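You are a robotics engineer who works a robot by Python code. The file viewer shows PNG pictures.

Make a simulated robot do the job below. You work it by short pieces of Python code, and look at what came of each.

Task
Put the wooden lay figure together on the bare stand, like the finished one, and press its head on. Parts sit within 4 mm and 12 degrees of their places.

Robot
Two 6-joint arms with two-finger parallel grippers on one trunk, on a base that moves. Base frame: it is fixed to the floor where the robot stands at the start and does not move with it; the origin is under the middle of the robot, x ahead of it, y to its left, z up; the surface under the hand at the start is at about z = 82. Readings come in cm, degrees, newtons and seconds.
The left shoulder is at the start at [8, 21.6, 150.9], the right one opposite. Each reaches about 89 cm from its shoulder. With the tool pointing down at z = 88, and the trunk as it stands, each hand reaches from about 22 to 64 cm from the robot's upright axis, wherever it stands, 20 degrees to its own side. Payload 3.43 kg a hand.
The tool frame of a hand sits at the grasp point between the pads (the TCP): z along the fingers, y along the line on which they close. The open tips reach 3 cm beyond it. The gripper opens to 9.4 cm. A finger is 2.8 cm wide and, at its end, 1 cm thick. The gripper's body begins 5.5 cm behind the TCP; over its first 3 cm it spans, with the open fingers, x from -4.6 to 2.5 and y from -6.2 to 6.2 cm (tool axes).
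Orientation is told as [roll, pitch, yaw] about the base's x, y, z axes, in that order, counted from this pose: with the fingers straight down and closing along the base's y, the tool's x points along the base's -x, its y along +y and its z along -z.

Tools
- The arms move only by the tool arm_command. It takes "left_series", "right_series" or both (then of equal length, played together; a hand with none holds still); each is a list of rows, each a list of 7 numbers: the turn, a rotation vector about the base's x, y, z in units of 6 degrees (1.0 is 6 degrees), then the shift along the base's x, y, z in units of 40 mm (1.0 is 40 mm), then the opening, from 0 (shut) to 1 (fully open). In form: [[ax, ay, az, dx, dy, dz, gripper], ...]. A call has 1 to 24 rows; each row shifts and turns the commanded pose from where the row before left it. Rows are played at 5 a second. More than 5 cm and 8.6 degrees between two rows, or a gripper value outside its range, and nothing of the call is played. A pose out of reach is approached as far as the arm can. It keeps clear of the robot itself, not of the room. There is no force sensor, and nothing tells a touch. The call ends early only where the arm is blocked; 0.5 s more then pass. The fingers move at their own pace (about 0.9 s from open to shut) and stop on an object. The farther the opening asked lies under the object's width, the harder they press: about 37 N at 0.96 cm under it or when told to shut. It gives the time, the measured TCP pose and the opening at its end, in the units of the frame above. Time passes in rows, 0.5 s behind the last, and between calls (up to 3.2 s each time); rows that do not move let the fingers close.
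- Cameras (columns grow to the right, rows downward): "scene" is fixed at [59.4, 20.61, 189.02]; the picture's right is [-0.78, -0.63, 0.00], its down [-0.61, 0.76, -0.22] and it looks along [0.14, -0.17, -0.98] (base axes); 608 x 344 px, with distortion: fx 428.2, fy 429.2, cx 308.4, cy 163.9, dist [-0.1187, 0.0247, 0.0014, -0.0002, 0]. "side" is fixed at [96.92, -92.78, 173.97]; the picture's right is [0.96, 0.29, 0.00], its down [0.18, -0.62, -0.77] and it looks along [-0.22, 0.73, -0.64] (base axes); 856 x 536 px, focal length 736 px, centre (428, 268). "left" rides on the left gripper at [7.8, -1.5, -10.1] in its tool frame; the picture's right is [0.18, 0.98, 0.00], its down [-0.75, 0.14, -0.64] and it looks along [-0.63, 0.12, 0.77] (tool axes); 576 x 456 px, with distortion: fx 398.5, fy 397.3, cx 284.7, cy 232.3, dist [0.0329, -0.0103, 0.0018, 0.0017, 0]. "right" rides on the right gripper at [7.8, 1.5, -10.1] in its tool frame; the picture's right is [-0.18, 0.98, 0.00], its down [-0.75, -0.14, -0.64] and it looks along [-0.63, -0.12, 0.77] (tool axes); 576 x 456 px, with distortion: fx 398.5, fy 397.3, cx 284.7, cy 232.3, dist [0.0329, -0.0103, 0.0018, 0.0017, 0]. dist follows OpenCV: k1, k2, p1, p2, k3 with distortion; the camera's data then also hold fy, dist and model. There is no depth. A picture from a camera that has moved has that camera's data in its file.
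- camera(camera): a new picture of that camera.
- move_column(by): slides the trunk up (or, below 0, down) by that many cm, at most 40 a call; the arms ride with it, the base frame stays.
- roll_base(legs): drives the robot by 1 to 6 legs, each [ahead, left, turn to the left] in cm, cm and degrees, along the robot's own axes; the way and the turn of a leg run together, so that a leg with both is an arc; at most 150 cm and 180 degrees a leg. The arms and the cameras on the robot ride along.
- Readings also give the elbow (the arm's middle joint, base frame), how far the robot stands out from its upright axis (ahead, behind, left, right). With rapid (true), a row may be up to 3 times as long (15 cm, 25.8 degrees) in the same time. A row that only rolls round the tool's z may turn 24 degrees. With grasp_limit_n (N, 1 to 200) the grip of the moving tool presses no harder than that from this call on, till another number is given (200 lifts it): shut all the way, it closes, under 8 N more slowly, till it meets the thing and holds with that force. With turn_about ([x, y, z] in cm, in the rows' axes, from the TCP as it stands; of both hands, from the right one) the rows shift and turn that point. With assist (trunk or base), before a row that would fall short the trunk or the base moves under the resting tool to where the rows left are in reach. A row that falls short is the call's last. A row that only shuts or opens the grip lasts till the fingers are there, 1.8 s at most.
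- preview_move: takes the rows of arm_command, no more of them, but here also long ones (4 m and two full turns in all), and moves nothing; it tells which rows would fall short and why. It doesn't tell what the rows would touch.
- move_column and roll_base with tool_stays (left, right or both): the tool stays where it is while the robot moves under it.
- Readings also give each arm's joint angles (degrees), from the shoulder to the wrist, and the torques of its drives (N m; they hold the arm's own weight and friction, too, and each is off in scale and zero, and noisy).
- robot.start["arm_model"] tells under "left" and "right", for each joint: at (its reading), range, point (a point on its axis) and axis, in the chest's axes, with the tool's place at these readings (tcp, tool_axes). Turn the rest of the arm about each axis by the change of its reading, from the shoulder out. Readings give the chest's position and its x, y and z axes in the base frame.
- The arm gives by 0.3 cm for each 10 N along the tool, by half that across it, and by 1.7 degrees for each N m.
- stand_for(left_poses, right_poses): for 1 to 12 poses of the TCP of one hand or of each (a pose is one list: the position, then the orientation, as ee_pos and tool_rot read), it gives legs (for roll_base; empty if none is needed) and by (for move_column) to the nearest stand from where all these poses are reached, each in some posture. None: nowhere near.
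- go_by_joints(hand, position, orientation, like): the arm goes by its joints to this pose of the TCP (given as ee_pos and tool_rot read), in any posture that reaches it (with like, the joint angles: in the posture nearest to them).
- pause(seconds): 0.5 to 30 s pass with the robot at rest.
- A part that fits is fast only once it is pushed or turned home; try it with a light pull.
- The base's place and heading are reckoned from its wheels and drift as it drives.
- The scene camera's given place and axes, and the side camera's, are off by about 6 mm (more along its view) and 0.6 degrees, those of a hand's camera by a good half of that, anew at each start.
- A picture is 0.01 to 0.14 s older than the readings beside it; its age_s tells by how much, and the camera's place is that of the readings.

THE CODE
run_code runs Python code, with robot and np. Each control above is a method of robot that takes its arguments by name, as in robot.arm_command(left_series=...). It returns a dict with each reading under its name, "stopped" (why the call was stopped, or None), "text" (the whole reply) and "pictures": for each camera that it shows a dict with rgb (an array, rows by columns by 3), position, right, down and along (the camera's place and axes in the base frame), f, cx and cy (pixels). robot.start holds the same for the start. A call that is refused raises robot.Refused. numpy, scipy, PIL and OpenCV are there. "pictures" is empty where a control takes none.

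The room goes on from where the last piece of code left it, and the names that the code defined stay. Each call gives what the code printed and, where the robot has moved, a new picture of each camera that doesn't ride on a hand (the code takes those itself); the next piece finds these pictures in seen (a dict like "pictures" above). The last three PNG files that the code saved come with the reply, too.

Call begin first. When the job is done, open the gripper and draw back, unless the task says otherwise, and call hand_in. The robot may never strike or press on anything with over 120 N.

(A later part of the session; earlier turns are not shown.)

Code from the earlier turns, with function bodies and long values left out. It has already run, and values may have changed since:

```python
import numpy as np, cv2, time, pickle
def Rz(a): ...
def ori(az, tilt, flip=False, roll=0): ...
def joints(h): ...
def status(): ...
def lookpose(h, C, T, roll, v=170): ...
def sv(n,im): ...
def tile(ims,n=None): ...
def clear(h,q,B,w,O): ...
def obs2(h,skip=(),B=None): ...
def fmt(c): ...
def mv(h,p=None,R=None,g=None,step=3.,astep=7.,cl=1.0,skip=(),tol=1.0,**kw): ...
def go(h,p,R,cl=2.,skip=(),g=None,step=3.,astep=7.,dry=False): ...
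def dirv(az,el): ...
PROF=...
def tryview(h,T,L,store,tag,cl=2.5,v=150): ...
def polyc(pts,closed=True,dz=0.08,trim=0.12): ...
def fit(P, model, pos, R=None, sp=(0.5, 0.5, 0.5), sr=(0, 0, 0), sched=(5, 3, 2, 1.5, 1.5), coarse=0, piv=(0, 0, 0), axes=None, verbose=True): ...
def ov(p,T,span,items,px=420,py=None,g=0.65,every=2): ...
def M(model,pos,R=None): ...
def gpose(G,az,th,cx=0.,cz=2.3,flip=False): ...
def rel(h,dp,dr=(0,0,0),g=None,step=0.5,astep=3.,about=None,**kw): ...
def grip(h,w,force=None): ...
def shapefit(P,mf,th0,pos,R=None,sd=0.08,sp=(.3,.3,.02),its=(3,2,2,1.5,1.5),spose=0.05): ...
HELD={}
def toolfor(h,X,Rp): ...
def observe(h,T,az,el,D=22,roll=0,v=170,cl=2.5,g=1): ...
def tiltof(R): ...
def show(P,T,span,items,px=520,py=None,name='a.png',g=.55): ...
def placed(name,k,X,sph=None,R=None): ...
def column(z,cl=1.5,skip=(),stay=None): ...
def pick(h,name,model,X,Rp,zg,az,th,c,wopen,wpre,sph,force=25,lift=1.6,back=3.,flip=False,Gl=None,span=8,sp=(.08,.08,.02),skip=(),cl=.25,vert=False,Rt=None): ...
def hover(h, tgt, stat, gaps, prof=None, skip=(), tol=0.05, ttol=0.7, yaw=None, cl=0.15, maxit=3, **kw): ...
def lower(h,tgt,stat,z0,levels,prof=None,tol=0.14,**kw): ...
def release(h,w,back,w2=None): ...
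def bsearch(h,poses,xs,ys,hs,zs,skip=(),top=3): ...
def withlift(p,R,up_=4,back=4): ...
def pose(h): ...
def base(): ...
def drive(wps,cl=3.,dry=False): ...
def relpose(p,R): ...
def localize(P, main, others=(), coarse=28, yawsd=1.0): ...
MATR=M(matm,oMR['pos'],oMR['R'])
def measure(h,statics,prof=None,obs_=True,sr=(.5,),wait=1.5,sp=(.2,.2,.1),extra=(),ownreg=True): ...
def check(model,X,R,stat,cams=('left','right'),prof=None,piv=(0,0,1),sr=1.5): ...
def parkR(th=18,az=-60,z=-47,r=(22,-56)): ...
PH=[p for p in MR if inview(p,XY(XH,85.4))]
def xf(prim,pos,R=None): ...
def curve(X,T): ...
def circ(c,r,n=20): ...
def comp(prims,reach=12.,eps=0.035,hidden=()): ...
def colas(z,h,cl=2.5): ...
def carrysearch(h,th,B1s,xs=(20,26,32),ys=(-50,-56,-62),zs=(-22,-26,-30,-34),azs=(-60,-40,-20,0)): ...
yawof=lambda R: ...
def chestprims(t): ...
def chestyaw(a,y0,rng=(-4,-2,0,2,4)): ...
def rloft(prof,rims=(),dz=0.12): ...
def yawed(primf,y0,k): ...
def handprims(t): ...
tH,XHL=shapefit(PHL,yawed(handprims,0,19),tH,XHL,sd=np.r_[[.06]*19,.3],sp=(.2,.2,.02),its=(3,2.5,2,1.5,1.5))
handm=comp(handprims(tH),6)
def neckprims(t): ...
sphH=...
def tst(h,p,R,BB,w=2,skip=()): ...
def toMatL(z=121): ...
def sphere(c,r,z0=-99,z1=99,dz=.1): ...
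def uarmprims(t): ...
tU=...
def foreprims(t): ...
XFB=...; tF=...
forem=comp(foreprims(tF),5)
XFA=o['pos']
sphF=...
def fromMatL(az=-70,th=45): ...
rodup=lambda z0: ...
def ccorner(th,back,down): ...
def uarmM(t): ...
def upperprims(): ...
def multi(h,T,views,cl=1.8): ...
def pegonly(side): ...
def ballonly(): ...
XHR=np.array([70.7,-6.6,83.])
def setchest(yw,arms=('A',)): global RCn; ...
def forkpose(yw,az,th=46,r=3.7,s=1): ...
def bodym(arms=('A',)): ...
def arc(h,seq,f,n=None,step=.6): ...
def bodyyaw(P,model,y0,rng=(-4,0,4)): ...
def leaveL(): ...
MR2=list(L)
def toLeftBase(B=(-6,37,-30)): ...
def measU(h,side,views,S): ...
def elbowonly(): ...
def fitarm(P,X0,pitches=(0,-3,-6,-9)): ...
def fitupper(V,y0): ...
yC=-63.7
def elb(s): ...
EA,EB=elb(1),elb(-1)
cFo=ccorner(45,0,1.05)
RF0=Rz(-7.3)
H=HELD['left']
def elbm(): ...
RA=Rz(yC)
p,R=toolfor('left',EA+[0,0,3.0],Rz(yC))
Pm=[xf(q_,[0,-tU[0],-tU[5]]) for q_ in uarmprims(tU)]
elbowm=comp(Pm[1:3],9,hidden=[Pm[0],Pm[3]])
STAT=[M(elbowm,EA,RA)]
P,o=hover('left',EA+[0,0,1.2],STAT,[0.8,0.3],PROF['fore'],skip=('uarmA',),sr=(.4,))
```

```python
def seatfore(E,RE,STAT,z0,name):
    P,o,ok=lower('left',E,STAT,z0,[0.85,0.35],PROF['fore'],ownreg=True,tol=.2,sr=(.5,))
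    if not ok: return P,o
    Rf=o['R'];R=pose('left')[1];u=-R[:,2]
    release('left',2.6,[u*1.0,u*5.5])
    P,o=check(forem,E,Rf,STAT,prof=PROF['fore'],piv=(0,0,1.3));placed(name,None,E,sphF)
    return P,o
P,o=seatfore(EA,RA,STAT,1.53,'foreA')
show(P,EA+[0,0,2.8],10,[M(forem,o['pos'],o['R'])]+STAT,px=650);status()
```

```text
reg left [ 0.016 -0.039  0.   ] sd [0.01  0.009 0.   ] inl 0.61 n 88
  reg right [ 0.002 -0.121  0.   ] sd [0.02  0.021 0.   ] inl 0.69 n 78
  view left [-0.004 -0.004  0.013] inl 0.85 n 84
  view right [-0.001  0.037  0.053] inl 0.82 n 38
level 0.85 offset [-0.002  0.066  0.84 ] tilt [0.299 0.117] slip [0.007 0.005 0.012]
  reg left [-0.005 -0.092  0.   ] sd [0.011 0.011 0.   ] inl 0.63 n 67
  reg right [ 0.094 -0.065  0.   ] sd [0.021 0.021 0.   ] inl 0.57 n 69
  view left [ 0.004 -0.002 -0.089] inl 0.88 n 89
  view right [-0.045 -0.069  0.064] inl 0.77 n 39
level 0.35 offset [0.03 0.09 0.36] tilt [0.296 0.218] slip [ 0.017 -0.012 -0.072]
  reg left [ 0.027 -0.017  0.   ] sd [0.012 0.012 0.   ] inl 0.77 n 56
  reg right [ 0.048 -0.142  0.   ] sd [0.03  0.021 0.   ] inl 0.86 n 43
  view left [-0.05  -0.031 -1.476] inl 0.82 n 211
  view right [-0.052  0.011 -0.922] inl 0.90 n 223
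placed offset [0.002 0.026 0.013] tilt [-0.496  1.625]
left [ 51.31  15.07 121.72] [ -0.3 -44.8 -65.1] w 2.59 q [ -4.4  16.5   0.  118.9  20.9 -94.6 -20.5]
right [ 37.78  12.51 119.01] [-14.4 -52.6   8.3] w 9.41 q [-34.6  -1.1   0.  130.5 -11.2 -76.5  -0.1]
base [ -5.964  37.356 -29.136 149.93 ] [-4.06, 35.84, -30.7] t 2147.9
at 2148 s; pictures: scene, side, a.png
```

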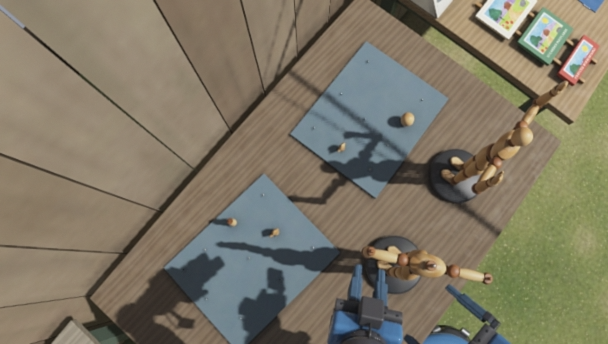

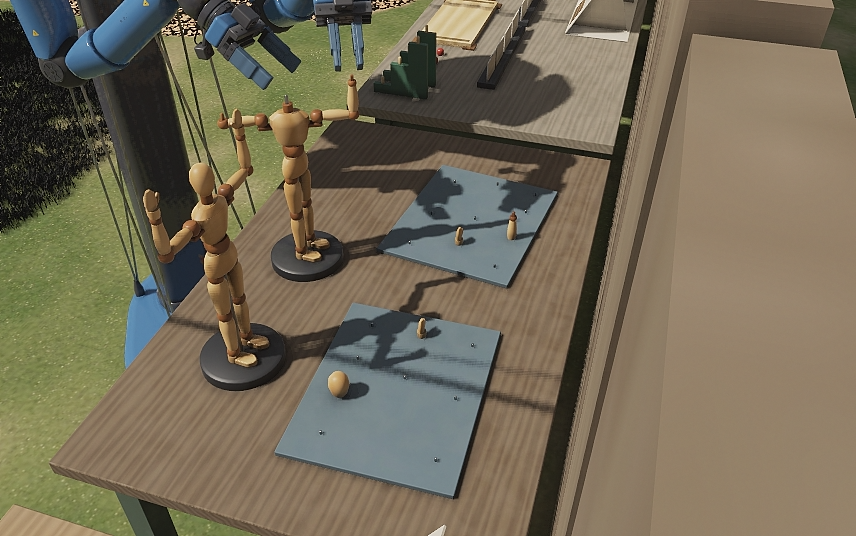

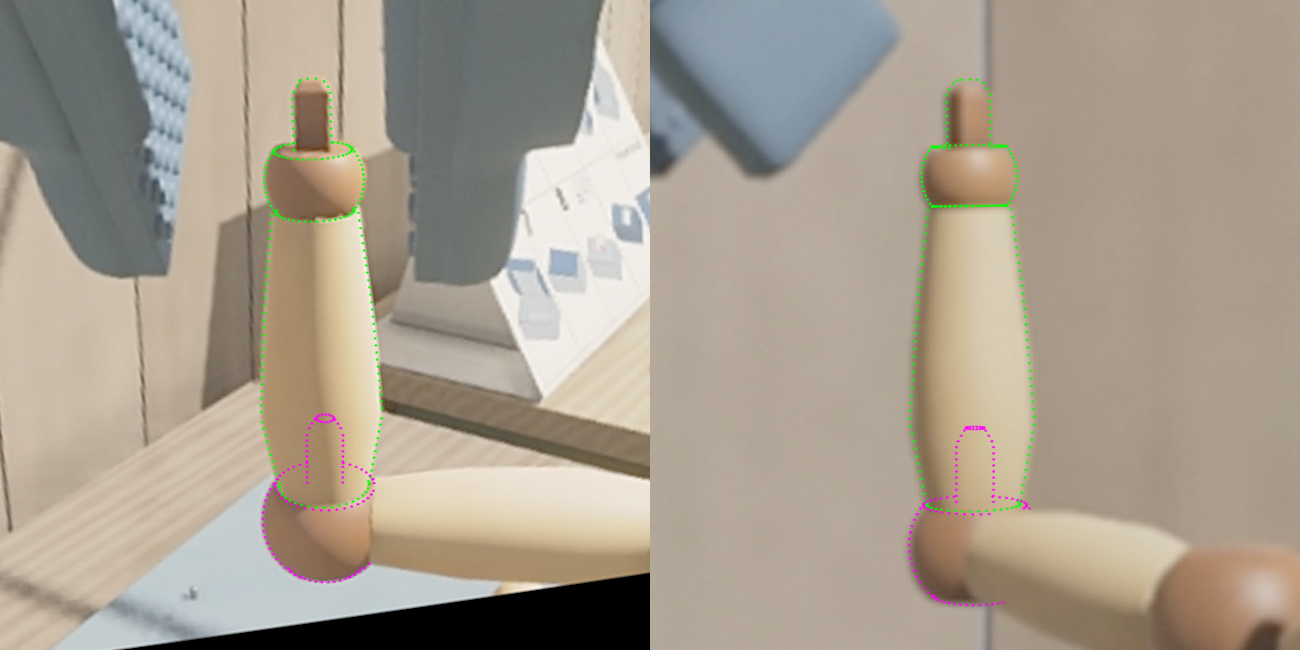

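```python
R=pose('left')[1];rel('left',-R[:,2]*2,step=1.5)
print(parkR())
toMatL(124);status()
grip('left',3.2)
a2,o2=pick('left','foreB',forem,XFB,RF0,1.3,-7.3,45,cFo,3.2,2.6,sphF,force=25,lift=1.6,back=4.0,span=9)
status()
```

```text
(array([-0.062, -0.205,  0.05 ]), array([ 0.005, -0.38 , -0.039]))
left [ 65.42  28.6  100.04] [  0.2 -42.4 -46.6] w 2.59 q [  15.    27.8    0.   111.2   20.4 -100.1  -20. ]
right [-14.   -23.5   76.75] [  0.3 -18.1 -90.9] w 9.41 q [ 69.7  -5.6   0.  118.1   3.3 -94.6  -8.9]
base [ -5.841  37.249 -29.136 123.87 ] [-4.06, 35.84, -30.7] t 2164.1
grasp clearance 0.2 tip+/table
  L-c [-0.006  0.187  3.988] inl 0.90 [ 0.006  0.029 -0.014]
  L-c [-0.076  0.033  0.711] inl 0.96 [ 0.006  0.008 -0.015]
  L-c [ 0.05  -0.035 -0.065] inl 0.94 [ 0.     0.066 -0.05 ]
  closed w 1.8 in tool [ 0.721 -0.036  2.197] tilt [ 0.088 -0.002] inl 0.86
  lifted w 1.8 in tool [ 0.722 -0.033  2.198] tilt [0.167 0.029] inl 0.86
left [80.3  21.36 87.89] [ -0.3 -44.9  -8.5] w 1.8 q [  3.7  42.    0.   60.  -14.7 -59.6  20.9]
right [-14.01 -23.47  76.63] [  0.3 -18.1 -90.9] w 9.41 q [ 69.7  -5.6   0.  118.    3.3 -94.6  -8.9]
base [ -5.831  37.239 -29.136 123.87 ] [-4.06, 35.84, -30.7] t 2182.6
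at 2183 s; pictures: scene, side, a.png
```

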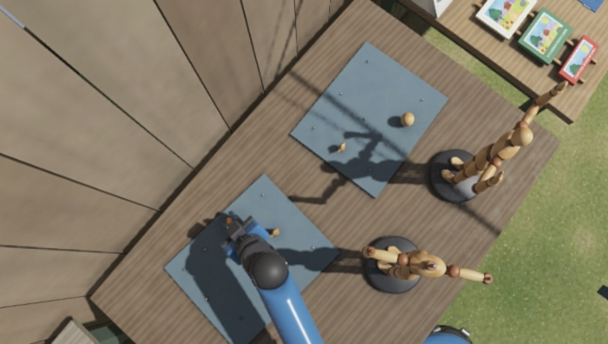

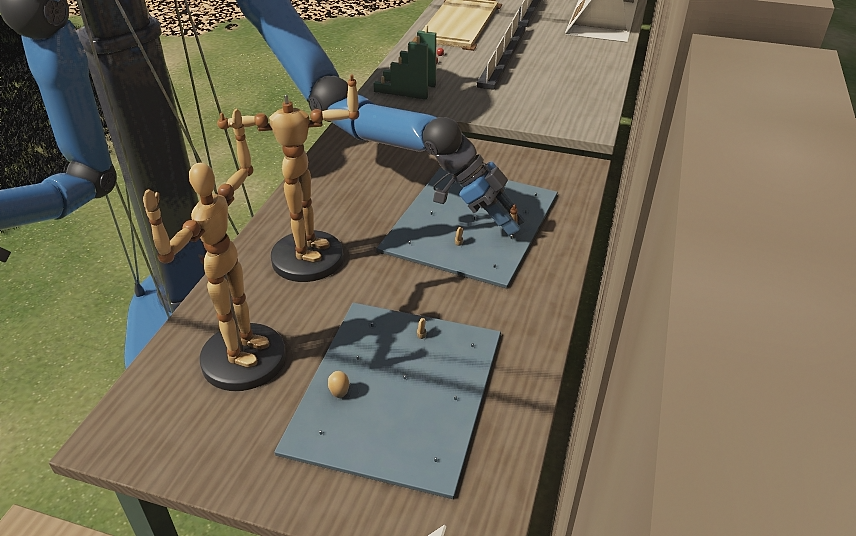

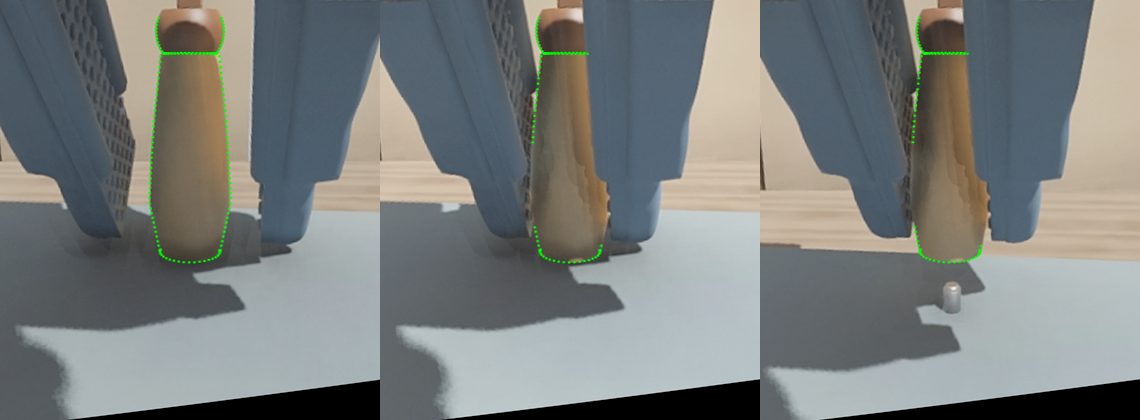

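```python
fromMatL(-64,45)
H=HELD['left'];RB=Rz(yC+180);STAT=[M(elbowm,EB,RB)]
observe('right',EB+[0,0,2.0],30,-6,22,cl=2)
p,R=toolfor('left',EB+[0,0,3.0],Rz(yC))
print(go('left',p,R,cl=1.2))
P,o=measure('left',STAT,PROF['fore'],sr=(.7,))
print(o['pos']-EB,tiltof(o['R']))
show(P,EB+[0,0,3.5],12,[M(H['model'],o['pos'],o['R'])]+STAT,px=650)
status()
```

```text
(array([-0.069, -0.081, -0.162]), array([ 0.154, -0.185,  0.353]))
  reg left [-0.071 -0.01   0.   ] sd [0.008 0.008 0.   ] inl 0.68 n 91
  reg right [-0.128 -0.089  0.   ] sd [0.012 0.009 0.   ] inl 0.84 n 139
  view left [ 0.005 -0.004 -0.097] inl 0.81 n 95
  view right [ 0.123  0.042 -0.036] inl 0.68 n 97
[-0.037 -0.272  2.72 ] [ 0.033 -0.159]
left [ 33.19   1.54 119.65] [ -0.1 -44.8 -64.7] w 1.8 q [-38.6  13.4   0.  118.2  -3.1 -86.9   3.4]
right [ 25.53  -3.86 116.14] [-21. -63.  52.] w 9.41 q [ 25.3  -3.5   0.  120.4  65.2 -96.7 -73.7]
base [ -5.943  37.316 -29.136 150.15 ] [-4.06, 35.84, -30.7] t 2201.0
at 2201 s; pictures: scene, side, a.png
```

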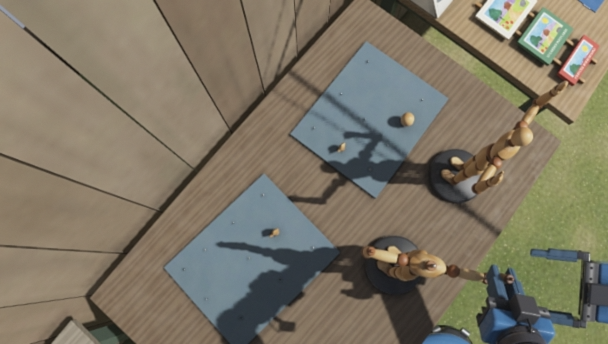

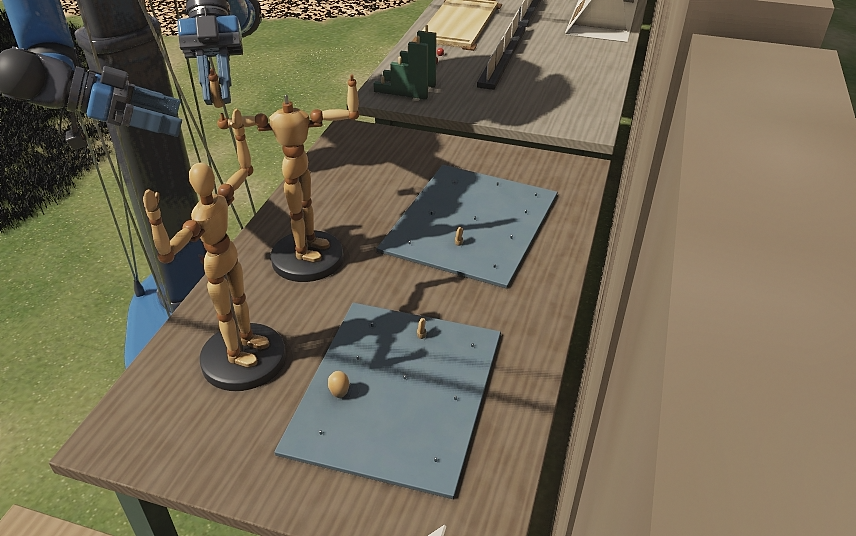

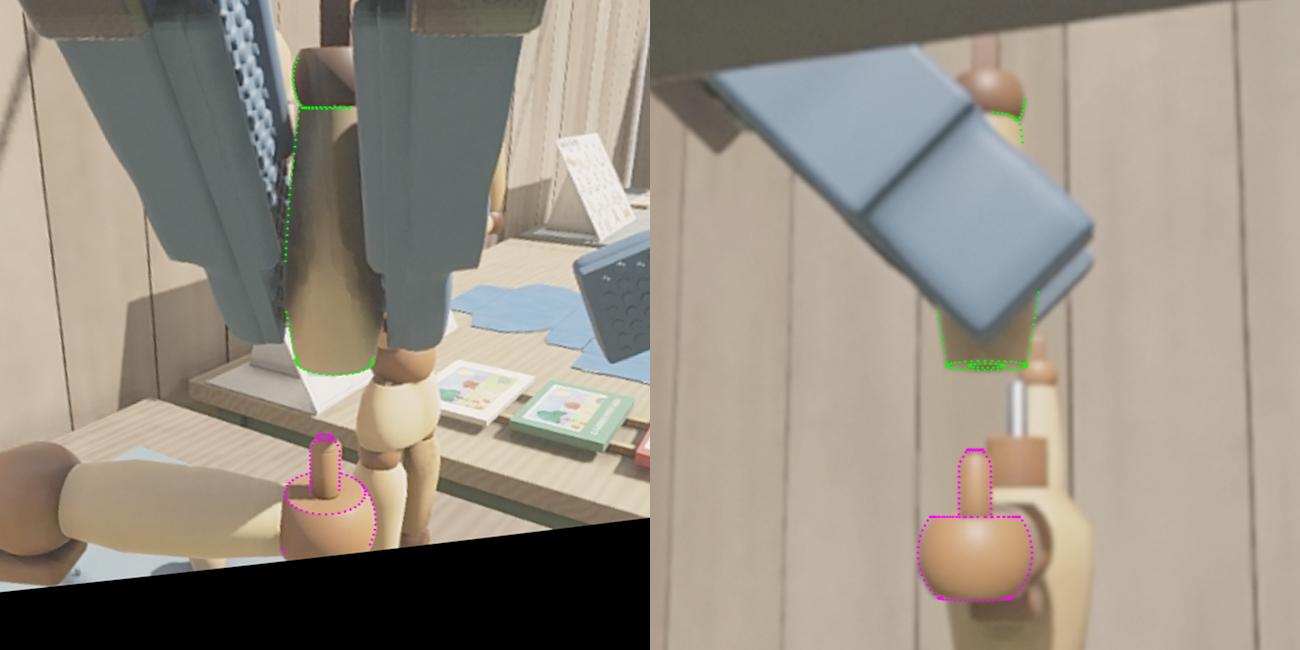

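```python
P,o=hover('left',EB+[0,0,1.2],STAT,[0.8,0.3],PROF['fore'],skip=('uarmB',),sr=(.4,))
show(P,EB+[0,0,1.3],6,[M(H['model'],o['pos'],o['R'])]+STAT,px=500,name='b.png')
e=o['pos']-EB
if np.hypot(*e[:2])<0.075:
    P,o=seatfore(EB,RB,STAT,e[2],'foreB')
    show(P,EB+[0,0,2.8],10,[M(forem,o['pos'],o['R'])]+STAT,px=650)
status()
```

```text
reg left [-0.069 -0.005  0.   ] sd [0.008 0.008 0.   ] inl 0.70 n 91
  reg right [-0.13  -0.083  0.   ] sd [0.012 0.009 0.   ] inl 0.86 n 139
  view left [ 0.003 -0.004 -0.058] inl 0.82 n 94
  view right [ 0.127  0.042 -0.006] inl 0.66 n 97
offset [-0.039 -0.268  1.528] tilt [ 0.081 -0.185] yaw err 0.0
  reg left [-0.11  -0.056  0.   ] sd [0.008 0.008 0.   ] inl 0.61 n 119
  reg right [-0.12  -0.069  0.   ] sd [0.011 0.009 0.   ] inl 0.76 n 139
  view left [-0.014 -0.028  0.077] inl 0.65 n 97
  view right [-0.002 -0.006 -0.066] inl 0.65 n 105
offset [-0.022  0.021  1.029] tilt [ 0.096 -0.183] yaw err 0.0
  reg left [-0.105 -0.017  0.   ] sd [0.008 0.009 0.   ] inl 0.54 n 113
  reg right [-0.119 -0.075  0.   ] sd [0.012 0.01  0.   ] inl 0.83 n 139
  view left [ 0.001 -0.007  0.041] inl 0.70 n 94
  view right [-0.019  0.082 -0.089] inl 0.76 n 138
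offset [-0.004  0.02   0.288] tilt [ 0.021 -0.288] yaw err 0.0
  reg left [-0.114 -0.024  0.   ] sd [0.01 0.01 0.  ] inl 0.56 n 87
  reg right [-0.105 -0.093  0.   ] sd [0.015 0.01  0.   ] inl 0.76 n 111
  view left [-0.007 -0.05   0.104] inl 0.67 n 94
  view right [-0.014 -0.022  0.111] inl 0.87 n 154
level 0.85 offset [ 0.046 -0.051  0.764] tilt [ 0.179 -0.324] slip [-0.015  0.008 -0.036]
  reg left [-0.057  0.017  0.   ] sd [0.012 0.01  0.   ] inl 0.52 n 65
  reg right [-0.052 -0.053  0.   ] sd [0.02  0.012 0.   ] inl 0.50 n 101
  view left [-0.005 -0.05   0.069] inl 0.67 n 86
  view right [-0.038  0.013  0.145] inl 0.83 n 152
level 0.35 offset [-0.005  0.014  0.248] tilt [ 0.208 -0.253] slip [ 0.011  0.003 -0.041]
  reg left [-0.099  0.042  0.   ] sd [0.014 0.012 0.   ] inl 0.77 n 57
  reg right [ 0.057 -0.069  0.   ] sd [0.022 0.013 0.   ] inl 0.58 n 76
  view left [ 0.044 -0.067  0.927] inl 0.85 n 211
  view right [-0.136  0.015  0.039] inl 0.92 n 230
placed offset [-0.083  0.097  0.051] tilt [ 0.771 -1.103]
left [ 31.35   6.   121.86] [ -0.1 -44.8 -64.7] w 2.61 q [-39.1   9.7   0.  128.9  -3.4 -93.9   3.3]
right [ 25.53  -3.86 116.14] [-21. -63.  52.] w 9.41 q [ 25.3  -3.5   0.  120.4  65.2 -96.7 -73.7]
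base [ -5.953  37.326 -29.136 150.15 ] [-4.06, 35.84, -30.7] t 2219.4
at 2219 s; pictures: scene, side, b.png, a.png
```

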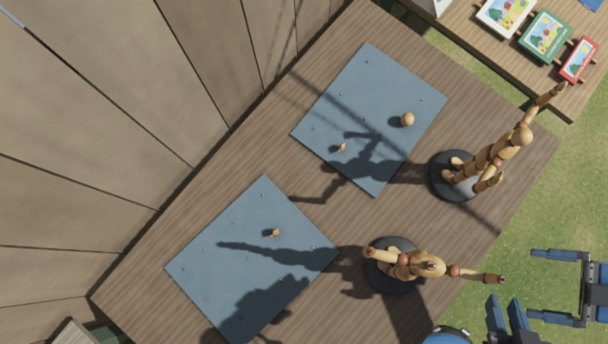

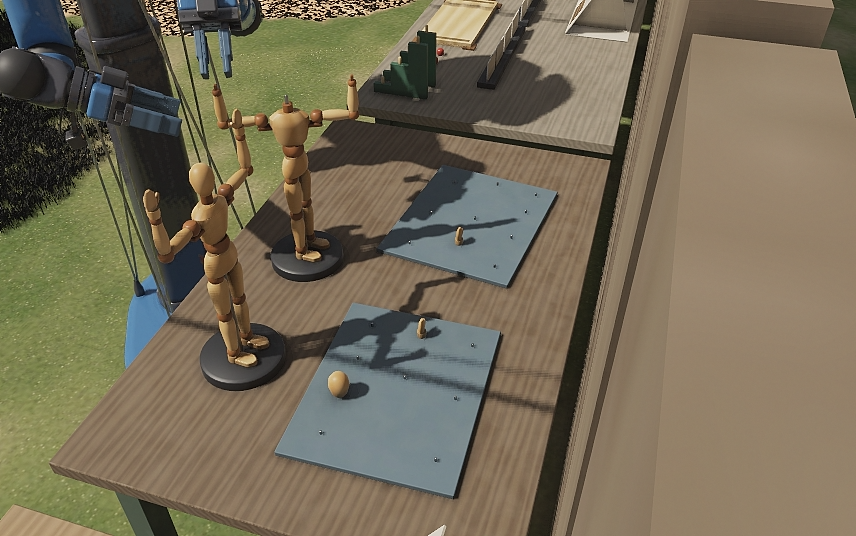

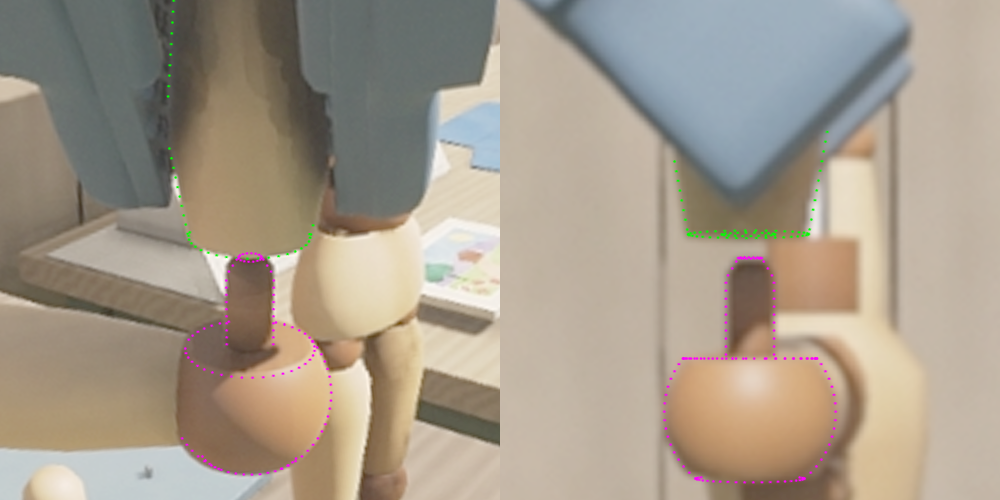

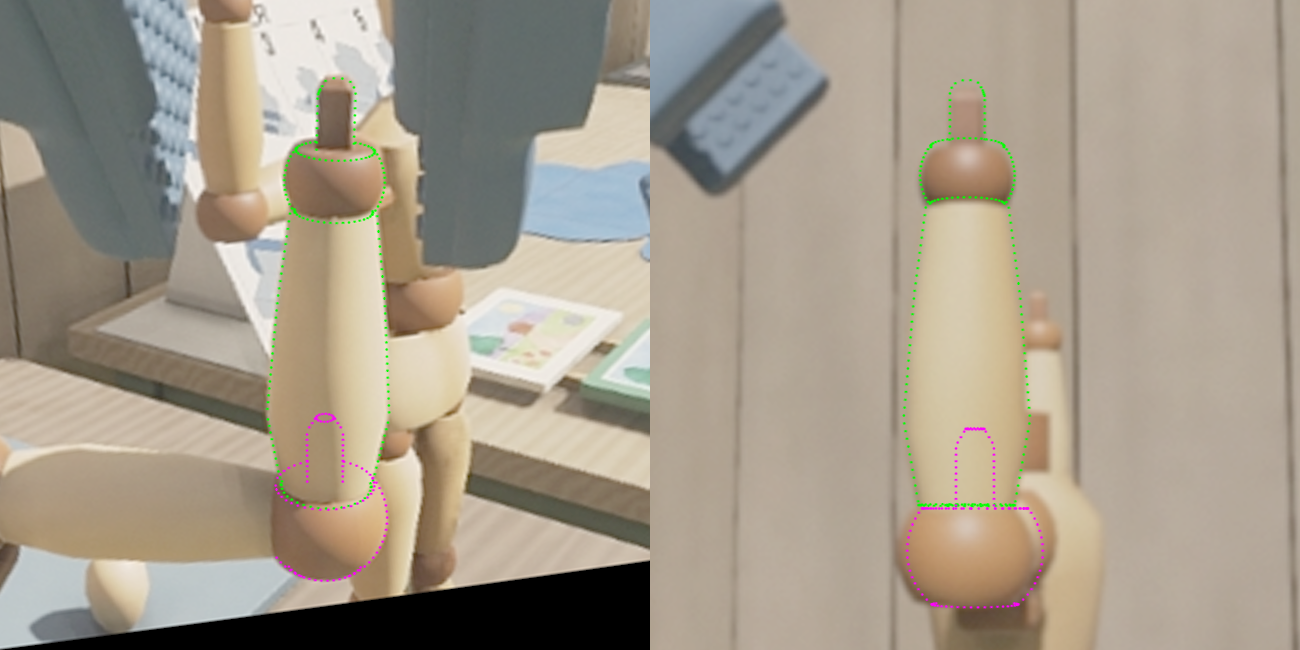

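```python
R=pose('left')[1];rel('left',-R[:,2]*2,step=1.5)
cH=ccorner(45,0,.9);GH=np.array([0,0,2.4]);WB=EB+[0,0,tF[8]];WA=EA+[0,0,tF[8]]
placed('handR',None,XHR,sphH,Rz(1))
p,R=gpose(XHR+GH,91,45,cH[0],cH[2])
print(bsearch('right',withlift(p,R),(-4,),(-22,-30,-38,-46,-54),(10,22,35,50,65),(120,124,128),skip=('handR',),top=8))
for B3 in [(-12,20,0),(-16,20,0),(-16,12,0),(-20,16,0),(-10,37,-30),(-14,37,-30),(-16,30,-20)]:
    BB=B3+(150.4,);T=WB+[0,0,1.5]
    print(B3,[tst('right',*gpose(WB+GH+[0,0,dz],yC+90,45,cH[0],cH[2]),BB) for dz in (0,3)],[(az,tst('left',*lookpose('left',T-dirv(az,-8)*22,T,0,170),BB)) for az in (-80,-64)])
```

```text
[(9.5, (-4, -46, 50, 120), np.float64(6.4), 30), (9.35, (-4, -54, 65, 120), np.float64(7.1), 29), (np.float64(8.36), (-4, -38, 35, 120), np.float64(4.7), 24), (np.float64(8.28), (-4, -54, 65, 124), np.float64(4.9), 23), (np.float64(7.68), (-4, -46, 50, 124), np.float64(4.2), 23), (np.float64(6.37), (-4, -30, 35, 124), np.float64(2.7), 25), (np.float64(6.36), (-4, -30, 35, 120), np.float64(2.7), 21), (np.float64(6.06), (-4, -30, 22, 120), np.float64(2.3), 15)]
(-12, 20, 0) [None, None] [(-80, (26, '20.6 arm/column')), (-64, (16, '17.7 arm/column'))]
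(-16, 20, 0) [(6, '18.4 fore/foreB'), (3, '18.8 fore/foreB')] [(-80, (33, '24.8 arm/column')), (-64, (22, '18.2 arm/column'))]
(-16, 12, 0) [(6, '18.7 fore/foreB'), (4, '19.3 fore/foreB')] [(-80, (24, '25.0 fore/foreB')), (-64, (18, '18.7 arm/column'))]
(-20, 16, 0) [(13, '18.7 fore/foreB'), (9, '19.5 fore/foreB')] [(-80, (29, '25.0 fore/foreB')), (-64, (26, '21.4 arm/column'))]
(-10, 37, -30) [(10, '18.1 fore/foreB'), (6, '18.9 fore/foreB')] [(-80, (18, '18.5 arm/column')), (-64, (14, '17.4 arm/column'))]
(-14, 37, -30) [(13, '18.6 fore/foreB'), (9, '19.6 fore/foreB')] [(-80, (23, '20.9 arm/column')), (-64, (17, '18.2 arm/column'))]
(-16, 30, -20) [(13, '18.6 fore/foreB'), (9, '19.5 fore/foreB')] [(-80, (26, '22.6 arm/column')), (-64, (18, '18.3 arm/column'))]
at 2220 s; pictures: scene, side
```

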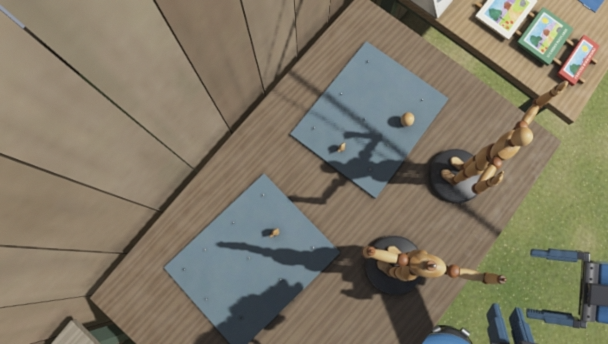

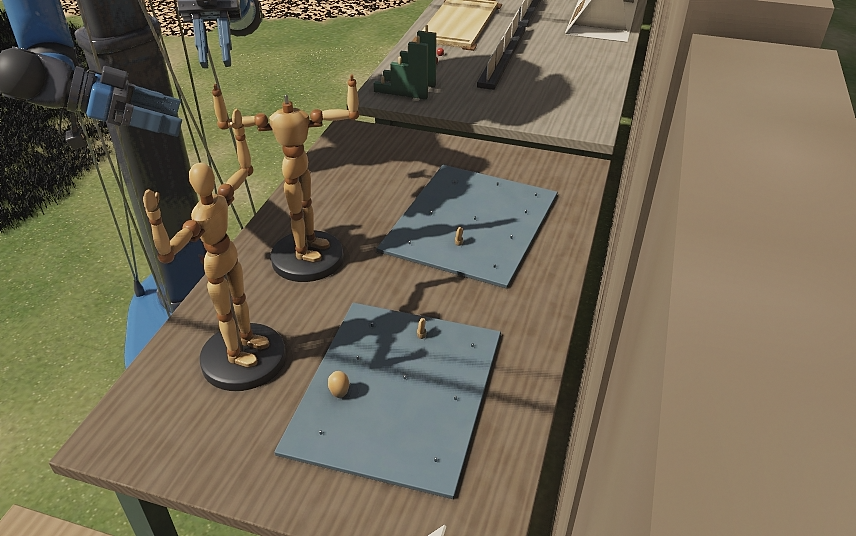

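```python
leaveL()
print(go('right',*relpose([24,-58,-30],ori(-50,50)),cl=3))
drive([(-8,20,0),(-8,-47,0),(-5,-47,0),(-5,-47,50)]);status()
print(go('right',[66,-38,110],ori(55,35),cl=3));status()
```

```text
(array([ 0.016, -0.122, -0.01 ]), array([-0.198, -0.099,  0.369]))
(array([-0.049,  0.133,  0.07 ]), array([-0.065,  0.305, -0.012]))
drive clearance (np.float64(9.452866580938732), 'base', 'legs')
base [ -4.047  19.973   0.089 150.19 ] []
(array([ 0.221, -0.068, -0.25 ]), array([ 0.098, -0.017, -0.287]))
(array([ 0.328,  0.073, -0.05 ]), array([0.111, 0.178, 0.336]))
drive clearance (np.float64(5.119276613376037), 'base', 'legs')
base [ -4.812 -46.055  49.318 150.1  ] []
left [-37.1   -2.1   98.03] [  0.   -0.1 127.6] w 9.4 q [  82.8   -4.3    0.   109.4    0.  -105.1   -2.9]
right [ 53.72 -68.44 120.19] [ -0.2 -49.8  -2. ] w 9.41 q [ 76.   -6.    0.  140.6  19.6 -88.1 -18.4]
base [ -4.812 -46.055  49.318 150.1  ] [-5.39, -47.08, 48.1] t 2248.2
(array([ 0.072, -0.05 ,  0.06 ]), array([-0.129, -0.01 , -0.055]))
left [-37.1   -2.09  98.03] [  0.   -0.1 127.6] w 9.4 q [  82.8   -4.3    0.   109.5    0.  -105.1   -2.9]
right [ 65.65 -41.35 110.06] [ -0.1 -34.9  53.4] w 9.41 q [ 40.7  15.1   0.  101.2  24.4 -90.5 -40.5]
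base [ -4.802 -46.044  49.318 150.15 ] [-5.39, -47.08, 48.1] t 2255.1
at 2255 s; pictures: scene, side
```

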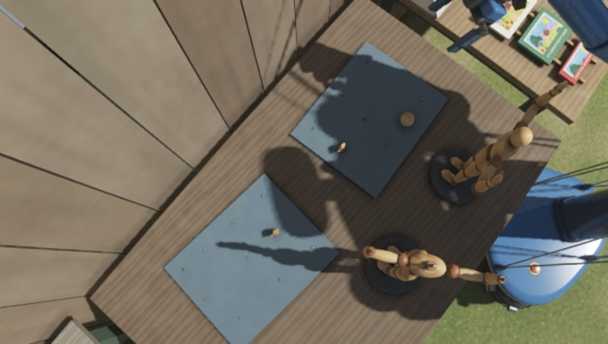

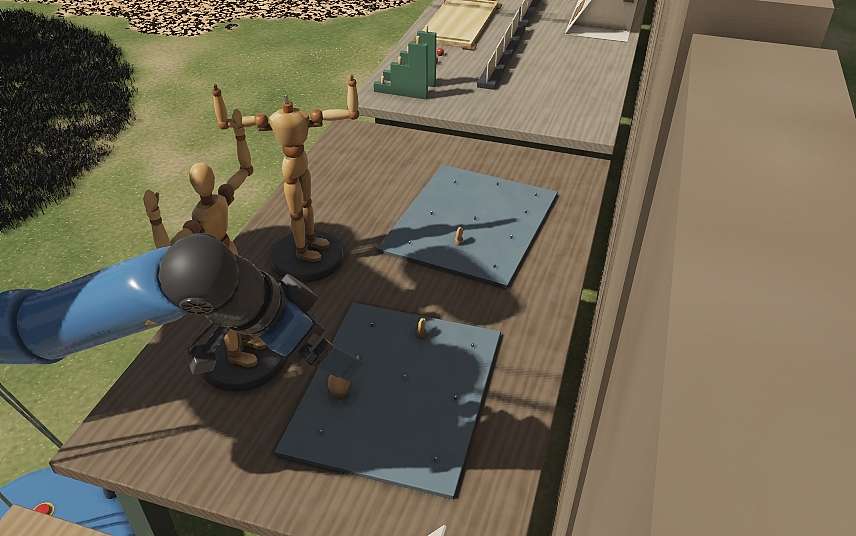

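```python
def headprof(t): return [(0,t[0]),(t[1],t[2]),(t[3],t[4]),(t[5],t[6]),(t[7],t[8]),(t[9],0.02)]
headmf=lambda t:comp([rloft(headprof(t),[(0,t[0])],.1),circ([0,0,0],.3)],6)
XHd=np.array([62.0,-22.8,83.]);tD=np.array([.85,1.0,1.33,2.35,1.71,3.5,1.57,4.35,1.0,4.68])
PHd=MR2+[PH[i] for i in (0,3,2)]
tD,XHd=shapefit(PHd,headmf,tD,XHd,sd=[.08,.15,.06,.1,.05,.1,.05,.08,.08,.06],sp=(.2,.2,.02),its=(4,3,2,1.5,1.5))
headm=headmf(tD);PROF['head']=headprof(tD)
sphD=np.array([[0,0,.9,1.05],[0,0,1.6,1.45],[0,0,2.4,1.72],[0,0,3.05,1.65]]);placed('head',None,XHd,sphD)
sv('b.png',tile([ov(p,XHd+[0,0,2.3],7,[M(headm,XHd)],350,350) for p in PHd[:4]],4))
L=[];tryview('right',XHd+[3,4,2],[(72,48,0,33),(55,45,0,34)],L,'loc',4)
if L: localize(L,[M(headm,XHd)],[MATR],coarse=30)
sv('a.png',tile([ov(p,XHd+[3,6,1],30,[M(headm,XHd),MATR,M(handm,XHR,Rz(1))],600,500) for p in L],2));status()
```

```text
shape [0.796 0.872 1.307 2.396 1.703 3.513 1.575 4.375 1.005 4.698] pos [ 61.988 -22.889  83.002] inl 0.85
  coarse [0.273 1.038] inl 0.38 n 81
  coarse [0.725 0.888] inl 0.31 n 106
  yaw -1.3875443273956205 inl 0.70 n 234
drift [-0.031 -1.348  0.   ] yaw -1.374277385657555 inl 0.72 sd [0.01  0.015 0.079]
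left [-37.09  -2.09  98.03] [  0.   -0.1 127.6] w 9.4 q [  82.8   -4.3    0.   109.5    0.  -105.1   -2.9]
right [ 57.06 -32.92 101.69] [ -3.2 -16.9  64.6] w 9.41 q [ 22.   10.8   0.   96.8   8.  -92.3 -37.1]
base [ -4.219 -46.291  50.692 150.15 ] [-5.39, -47.08, 48.1] t 2261.8
at 2262 s; pictures: scene, side, b.png, a.png
```

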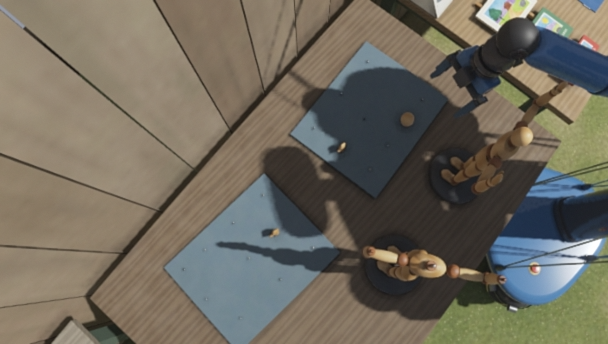

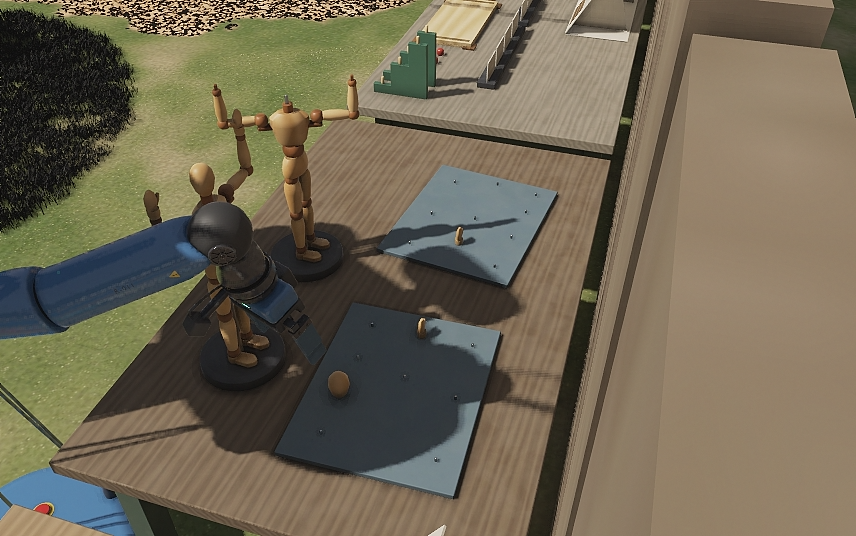

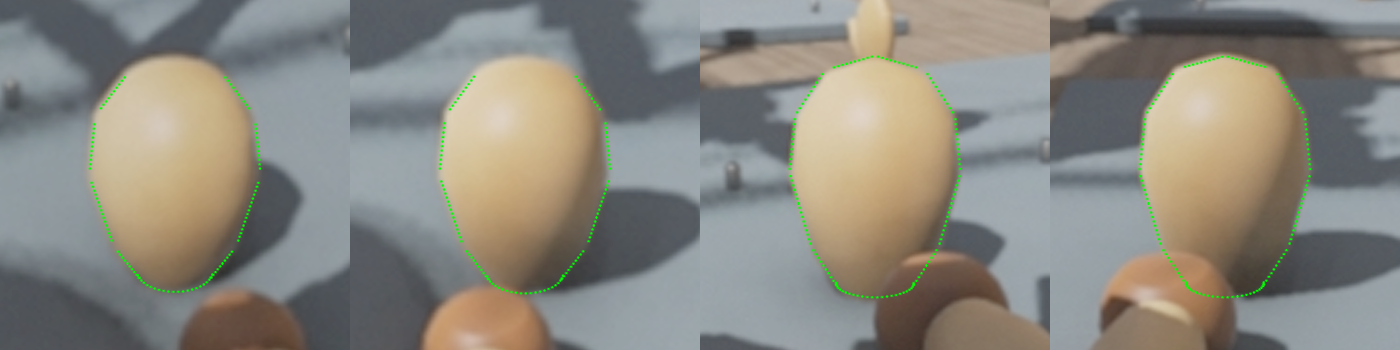

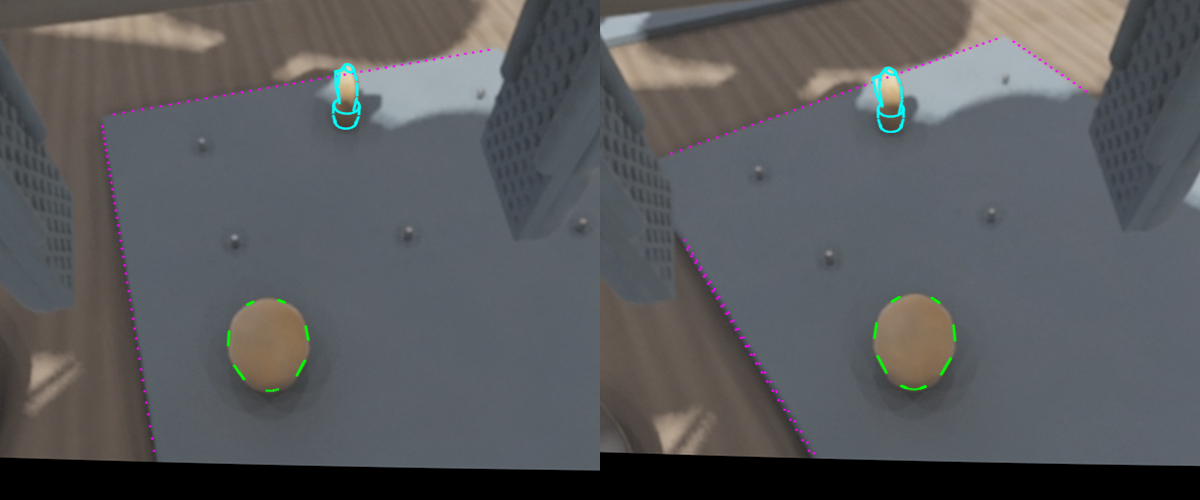

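```python
for tgt in ([[66,-32,101],ori(70,25)],[[70,-24,97],ori(78,35)],[[71,-20,94],ori(85,42)]):
    try: go('right',*tgt,cl=2.5)
    except RuntimeError as e: print(e)
    print(colas(120,'right'));status()
V=[];tryview('right',XHR+[0,0,2],[(62,22,0,22),(86,20,0,20)],V,'mr',2.5)
o=fit(V,handm,XHR,Rz(1),sp=(.3,.3,.02),sr=(0,0,4),coarse=6);print(yawof(o['R']))
sv('a.png',tile([ov(p,XHR+[0,0,2],7,[M(handm,o['pos'],o['R'])],500,500) for p in V],2))
```

```text
131.30624999999998
left [-37.18  -2.13  79.28] [  0.   -0.1 127.6] w 9.4 q [  82.8   -4.3    0.   109.4    0.  -105.1   -2.9]
right [ 65.53 -36.72 101.09] [ -0.2 -24.6  66.9] w 9.41 q [  33.9   29.6    0.   101.2   21.3 -113.8  -41.5]
base [ -4.248 -46.312  50.692 131.48 ] [-5.39, -47.08, 48.1] t 2266.3
120.0
left [-37.17  -2.22  67.64] [  0.    0.  127.6] w 9.4 q [  82.8   -4.3    0.   109.     0.  -104.7   -2.9]
right [ 69.88 -29.01  96.92] [ -0.2 -35.2  75. ] w 9.41 q [  30.7   41.7    0.    89.6   30.9 -108.   -42.1]
base [ -4.386 -46.359  50.692 120.05 ] [-5.39, -47.08, 48.1] t 2269.9
120.0
left [-37.15  -2.21  67.62] [  0.   -0.1 127.6] w 9.4 q [  82.8   -4.3    0.   109.     0.  -104.6   -2.9]
right [ 71.01 -24.86  93.9 ] [ -0.2 -42.   82.3] w 9.41 q [ 29.6  42.2   0.   79.5  37.4 -98.1 -50.8]
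base [ -4.367 -46.328  50.688 120.04 ] [-5.39, -47.07, 48.1] t 2270.7
  fit [70.584 -6.864 83.003] dx [-0.116 -0.264  0.003  0.309] sd [0.008 0.023 0.012 0.807] inl 0.76 n 344
1.308939688821177
at 2278 s; pictures: scene, side, a.png
```

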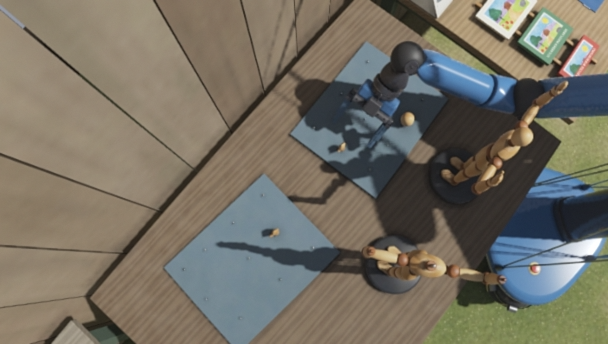

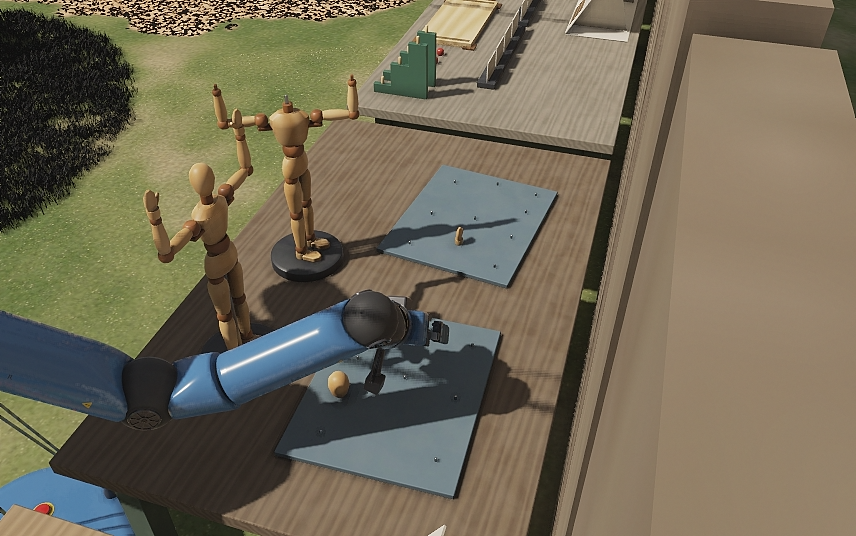

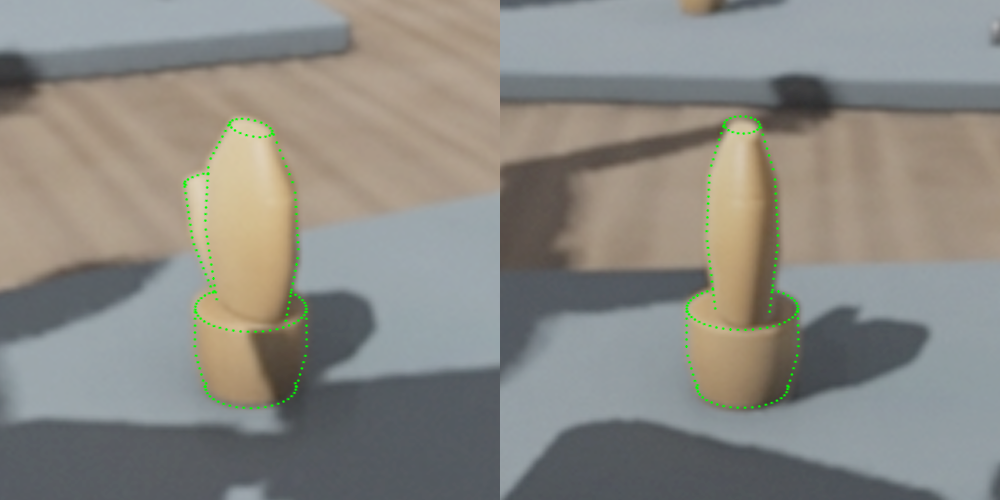

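```python
XHR=o['pos'].copy();XHR[2]=83;RHR=Rz(1.2);placed('handR',None,XHR,sphH,RHR)
handm=comp(handprims(tH)+[curve(*polyc([(-.28,-.28,0),(.28,-.28,0),(.28,.28,0),(-.28,.28,0)]))],6)
cH=ccorner(45,0,.85)
grip('right',3.0)
a2,o2=pick('right','handR',handm,XHR,RHR,2.4,91.2,45,cH,3.0,1.9,sphH,force=20,lift=1.5,back=3.5,span=6)
status()
```

```text
grasp clearance 1.5 tip-/table
  L-c [0.023 0.076 3.454] inl 0.66 [-0.009 -0.033 -0.001]
  L-c [0.049 0.095 0.614] inl 0.65 [0.008 0.027 0.008]
  L-c [-0.004 -0.117 -0.1  ] inl 0.62 [ 0.068 -0.064 -0.004]
  L-c [-0.023 -0.021 -0.041] inl 0.71 [ 0.011 -0.067 -0.006]
  closed w 0.87 in tool [0.773 0.01  2.367] tilt [0.014 0.277] inl 0.57
  lifted w 0.87 in tool [0.766 0.026 2.363] tilt [0.009 0.075] inl 0.61
left [-37.16  -2.22  67.61] [  0.   -0.1 127.6] w 9.4 q [  82.8   -4.3    0.   109.     0.  -104.6   -2.9]
right [ 71.36 -13.03  89.24] [  0.  -45.1  88. ] w 0.87 q [ 20.4  50.    0.   53.9  38.8 -80.4 -59.2]
base [ -4.386 -46.359  50.692 120.04 ] [-5.39, -47.08, 48.1] t 2299.9
at 2300 s; pictures: scene, side, a.png
```

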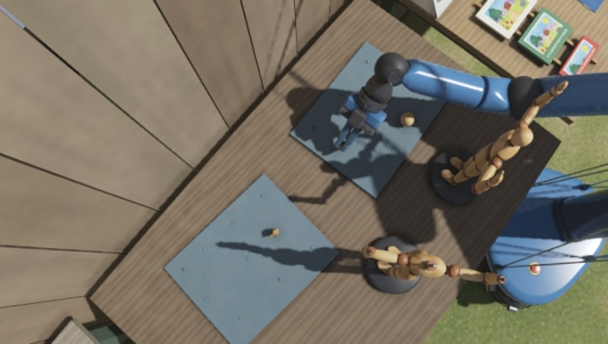

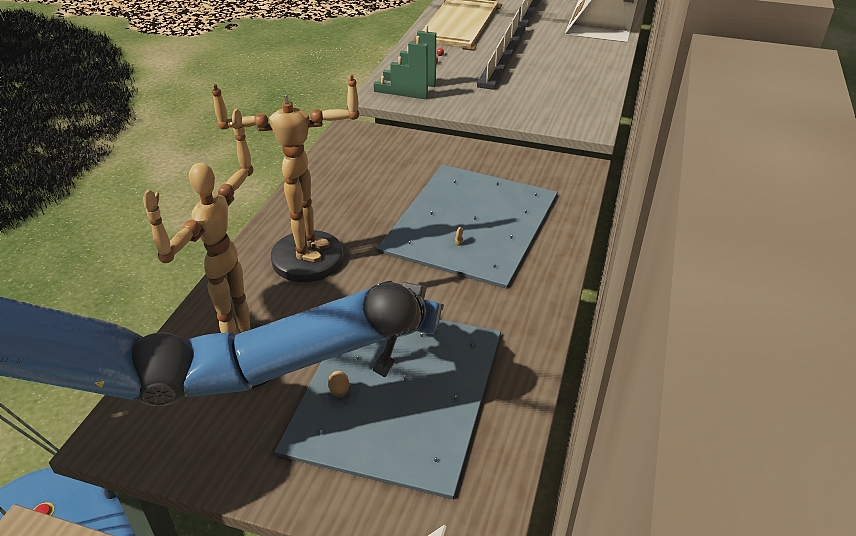

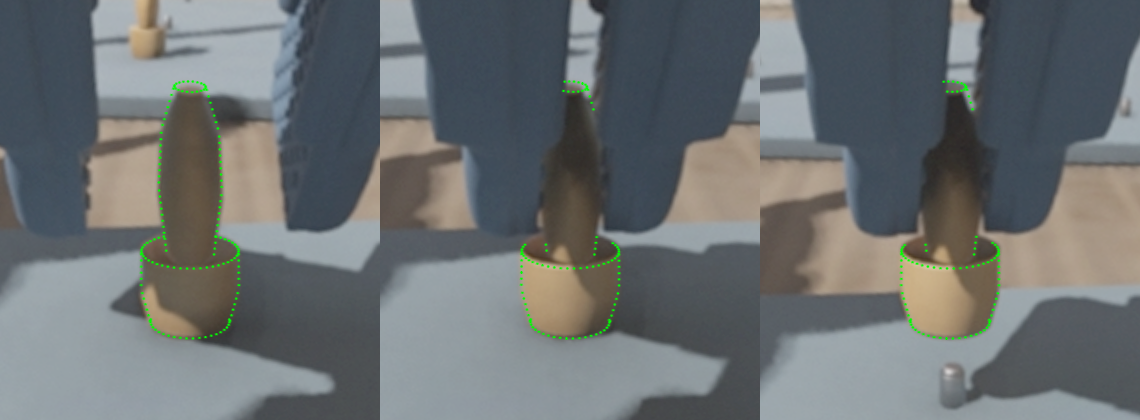

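```python
p,R=pose('right');print(mv('right',p+[0,-3,4],cl=1,step=1.5))
print(go('right',[74,-26,96],ori(80,45),cl=2.5))
B=base();q0=joints('right');O=obs2('right');ok=True
for z in (120,125,131,137,143,150):
    B1=B.copy();B1[3]=z;c=clear('right',q0,B1,1,O);print(z,fmt(c));ok&=c[0]>4
if ok:
    column(150.4,cl=4)
    b=base();res=carrysearch('right',45,[[b[0],b[1],hd,150.4] for hd in range(0,52,5)]+[[-10,y,0,150.4] for y in range(-50,21,6)])
    for r_ in res: print(r_)
```

```text
(array([-0.049, -0.107, -0.09 ]), array([0., 0., 0.]))
(array([0.097, 0.123, 0.05 ]), array([-0.185,  0.105,  0.047]))
120 4.8 upper/neigh
125 8.0 fore/neigh
131 8.8 elbow/neigh
137 8.5 upper/fig
143 8.6 upper/fig
150 9.0 upper/fig
(np.float64(11.3), (20, -62, -22, -60), 4, ('held', np.str_('neigh')))
(np.float64(10.0), (26, -50, -30, -20), 3, ('held', np.str_('neigh')))
(np.float64(9.9), (32, -56, -22, -40), 4, ('held', np.str_('neigh')))
(np.float64(9.8), (32, -56, -22, -60), 3, ('held', np.str_('neigh')))
(np.float64(9.6), (26, -62, -22, -60), 6, ('held', np.str_('neigh')))
at 2307 s; pictures: scene, side
```

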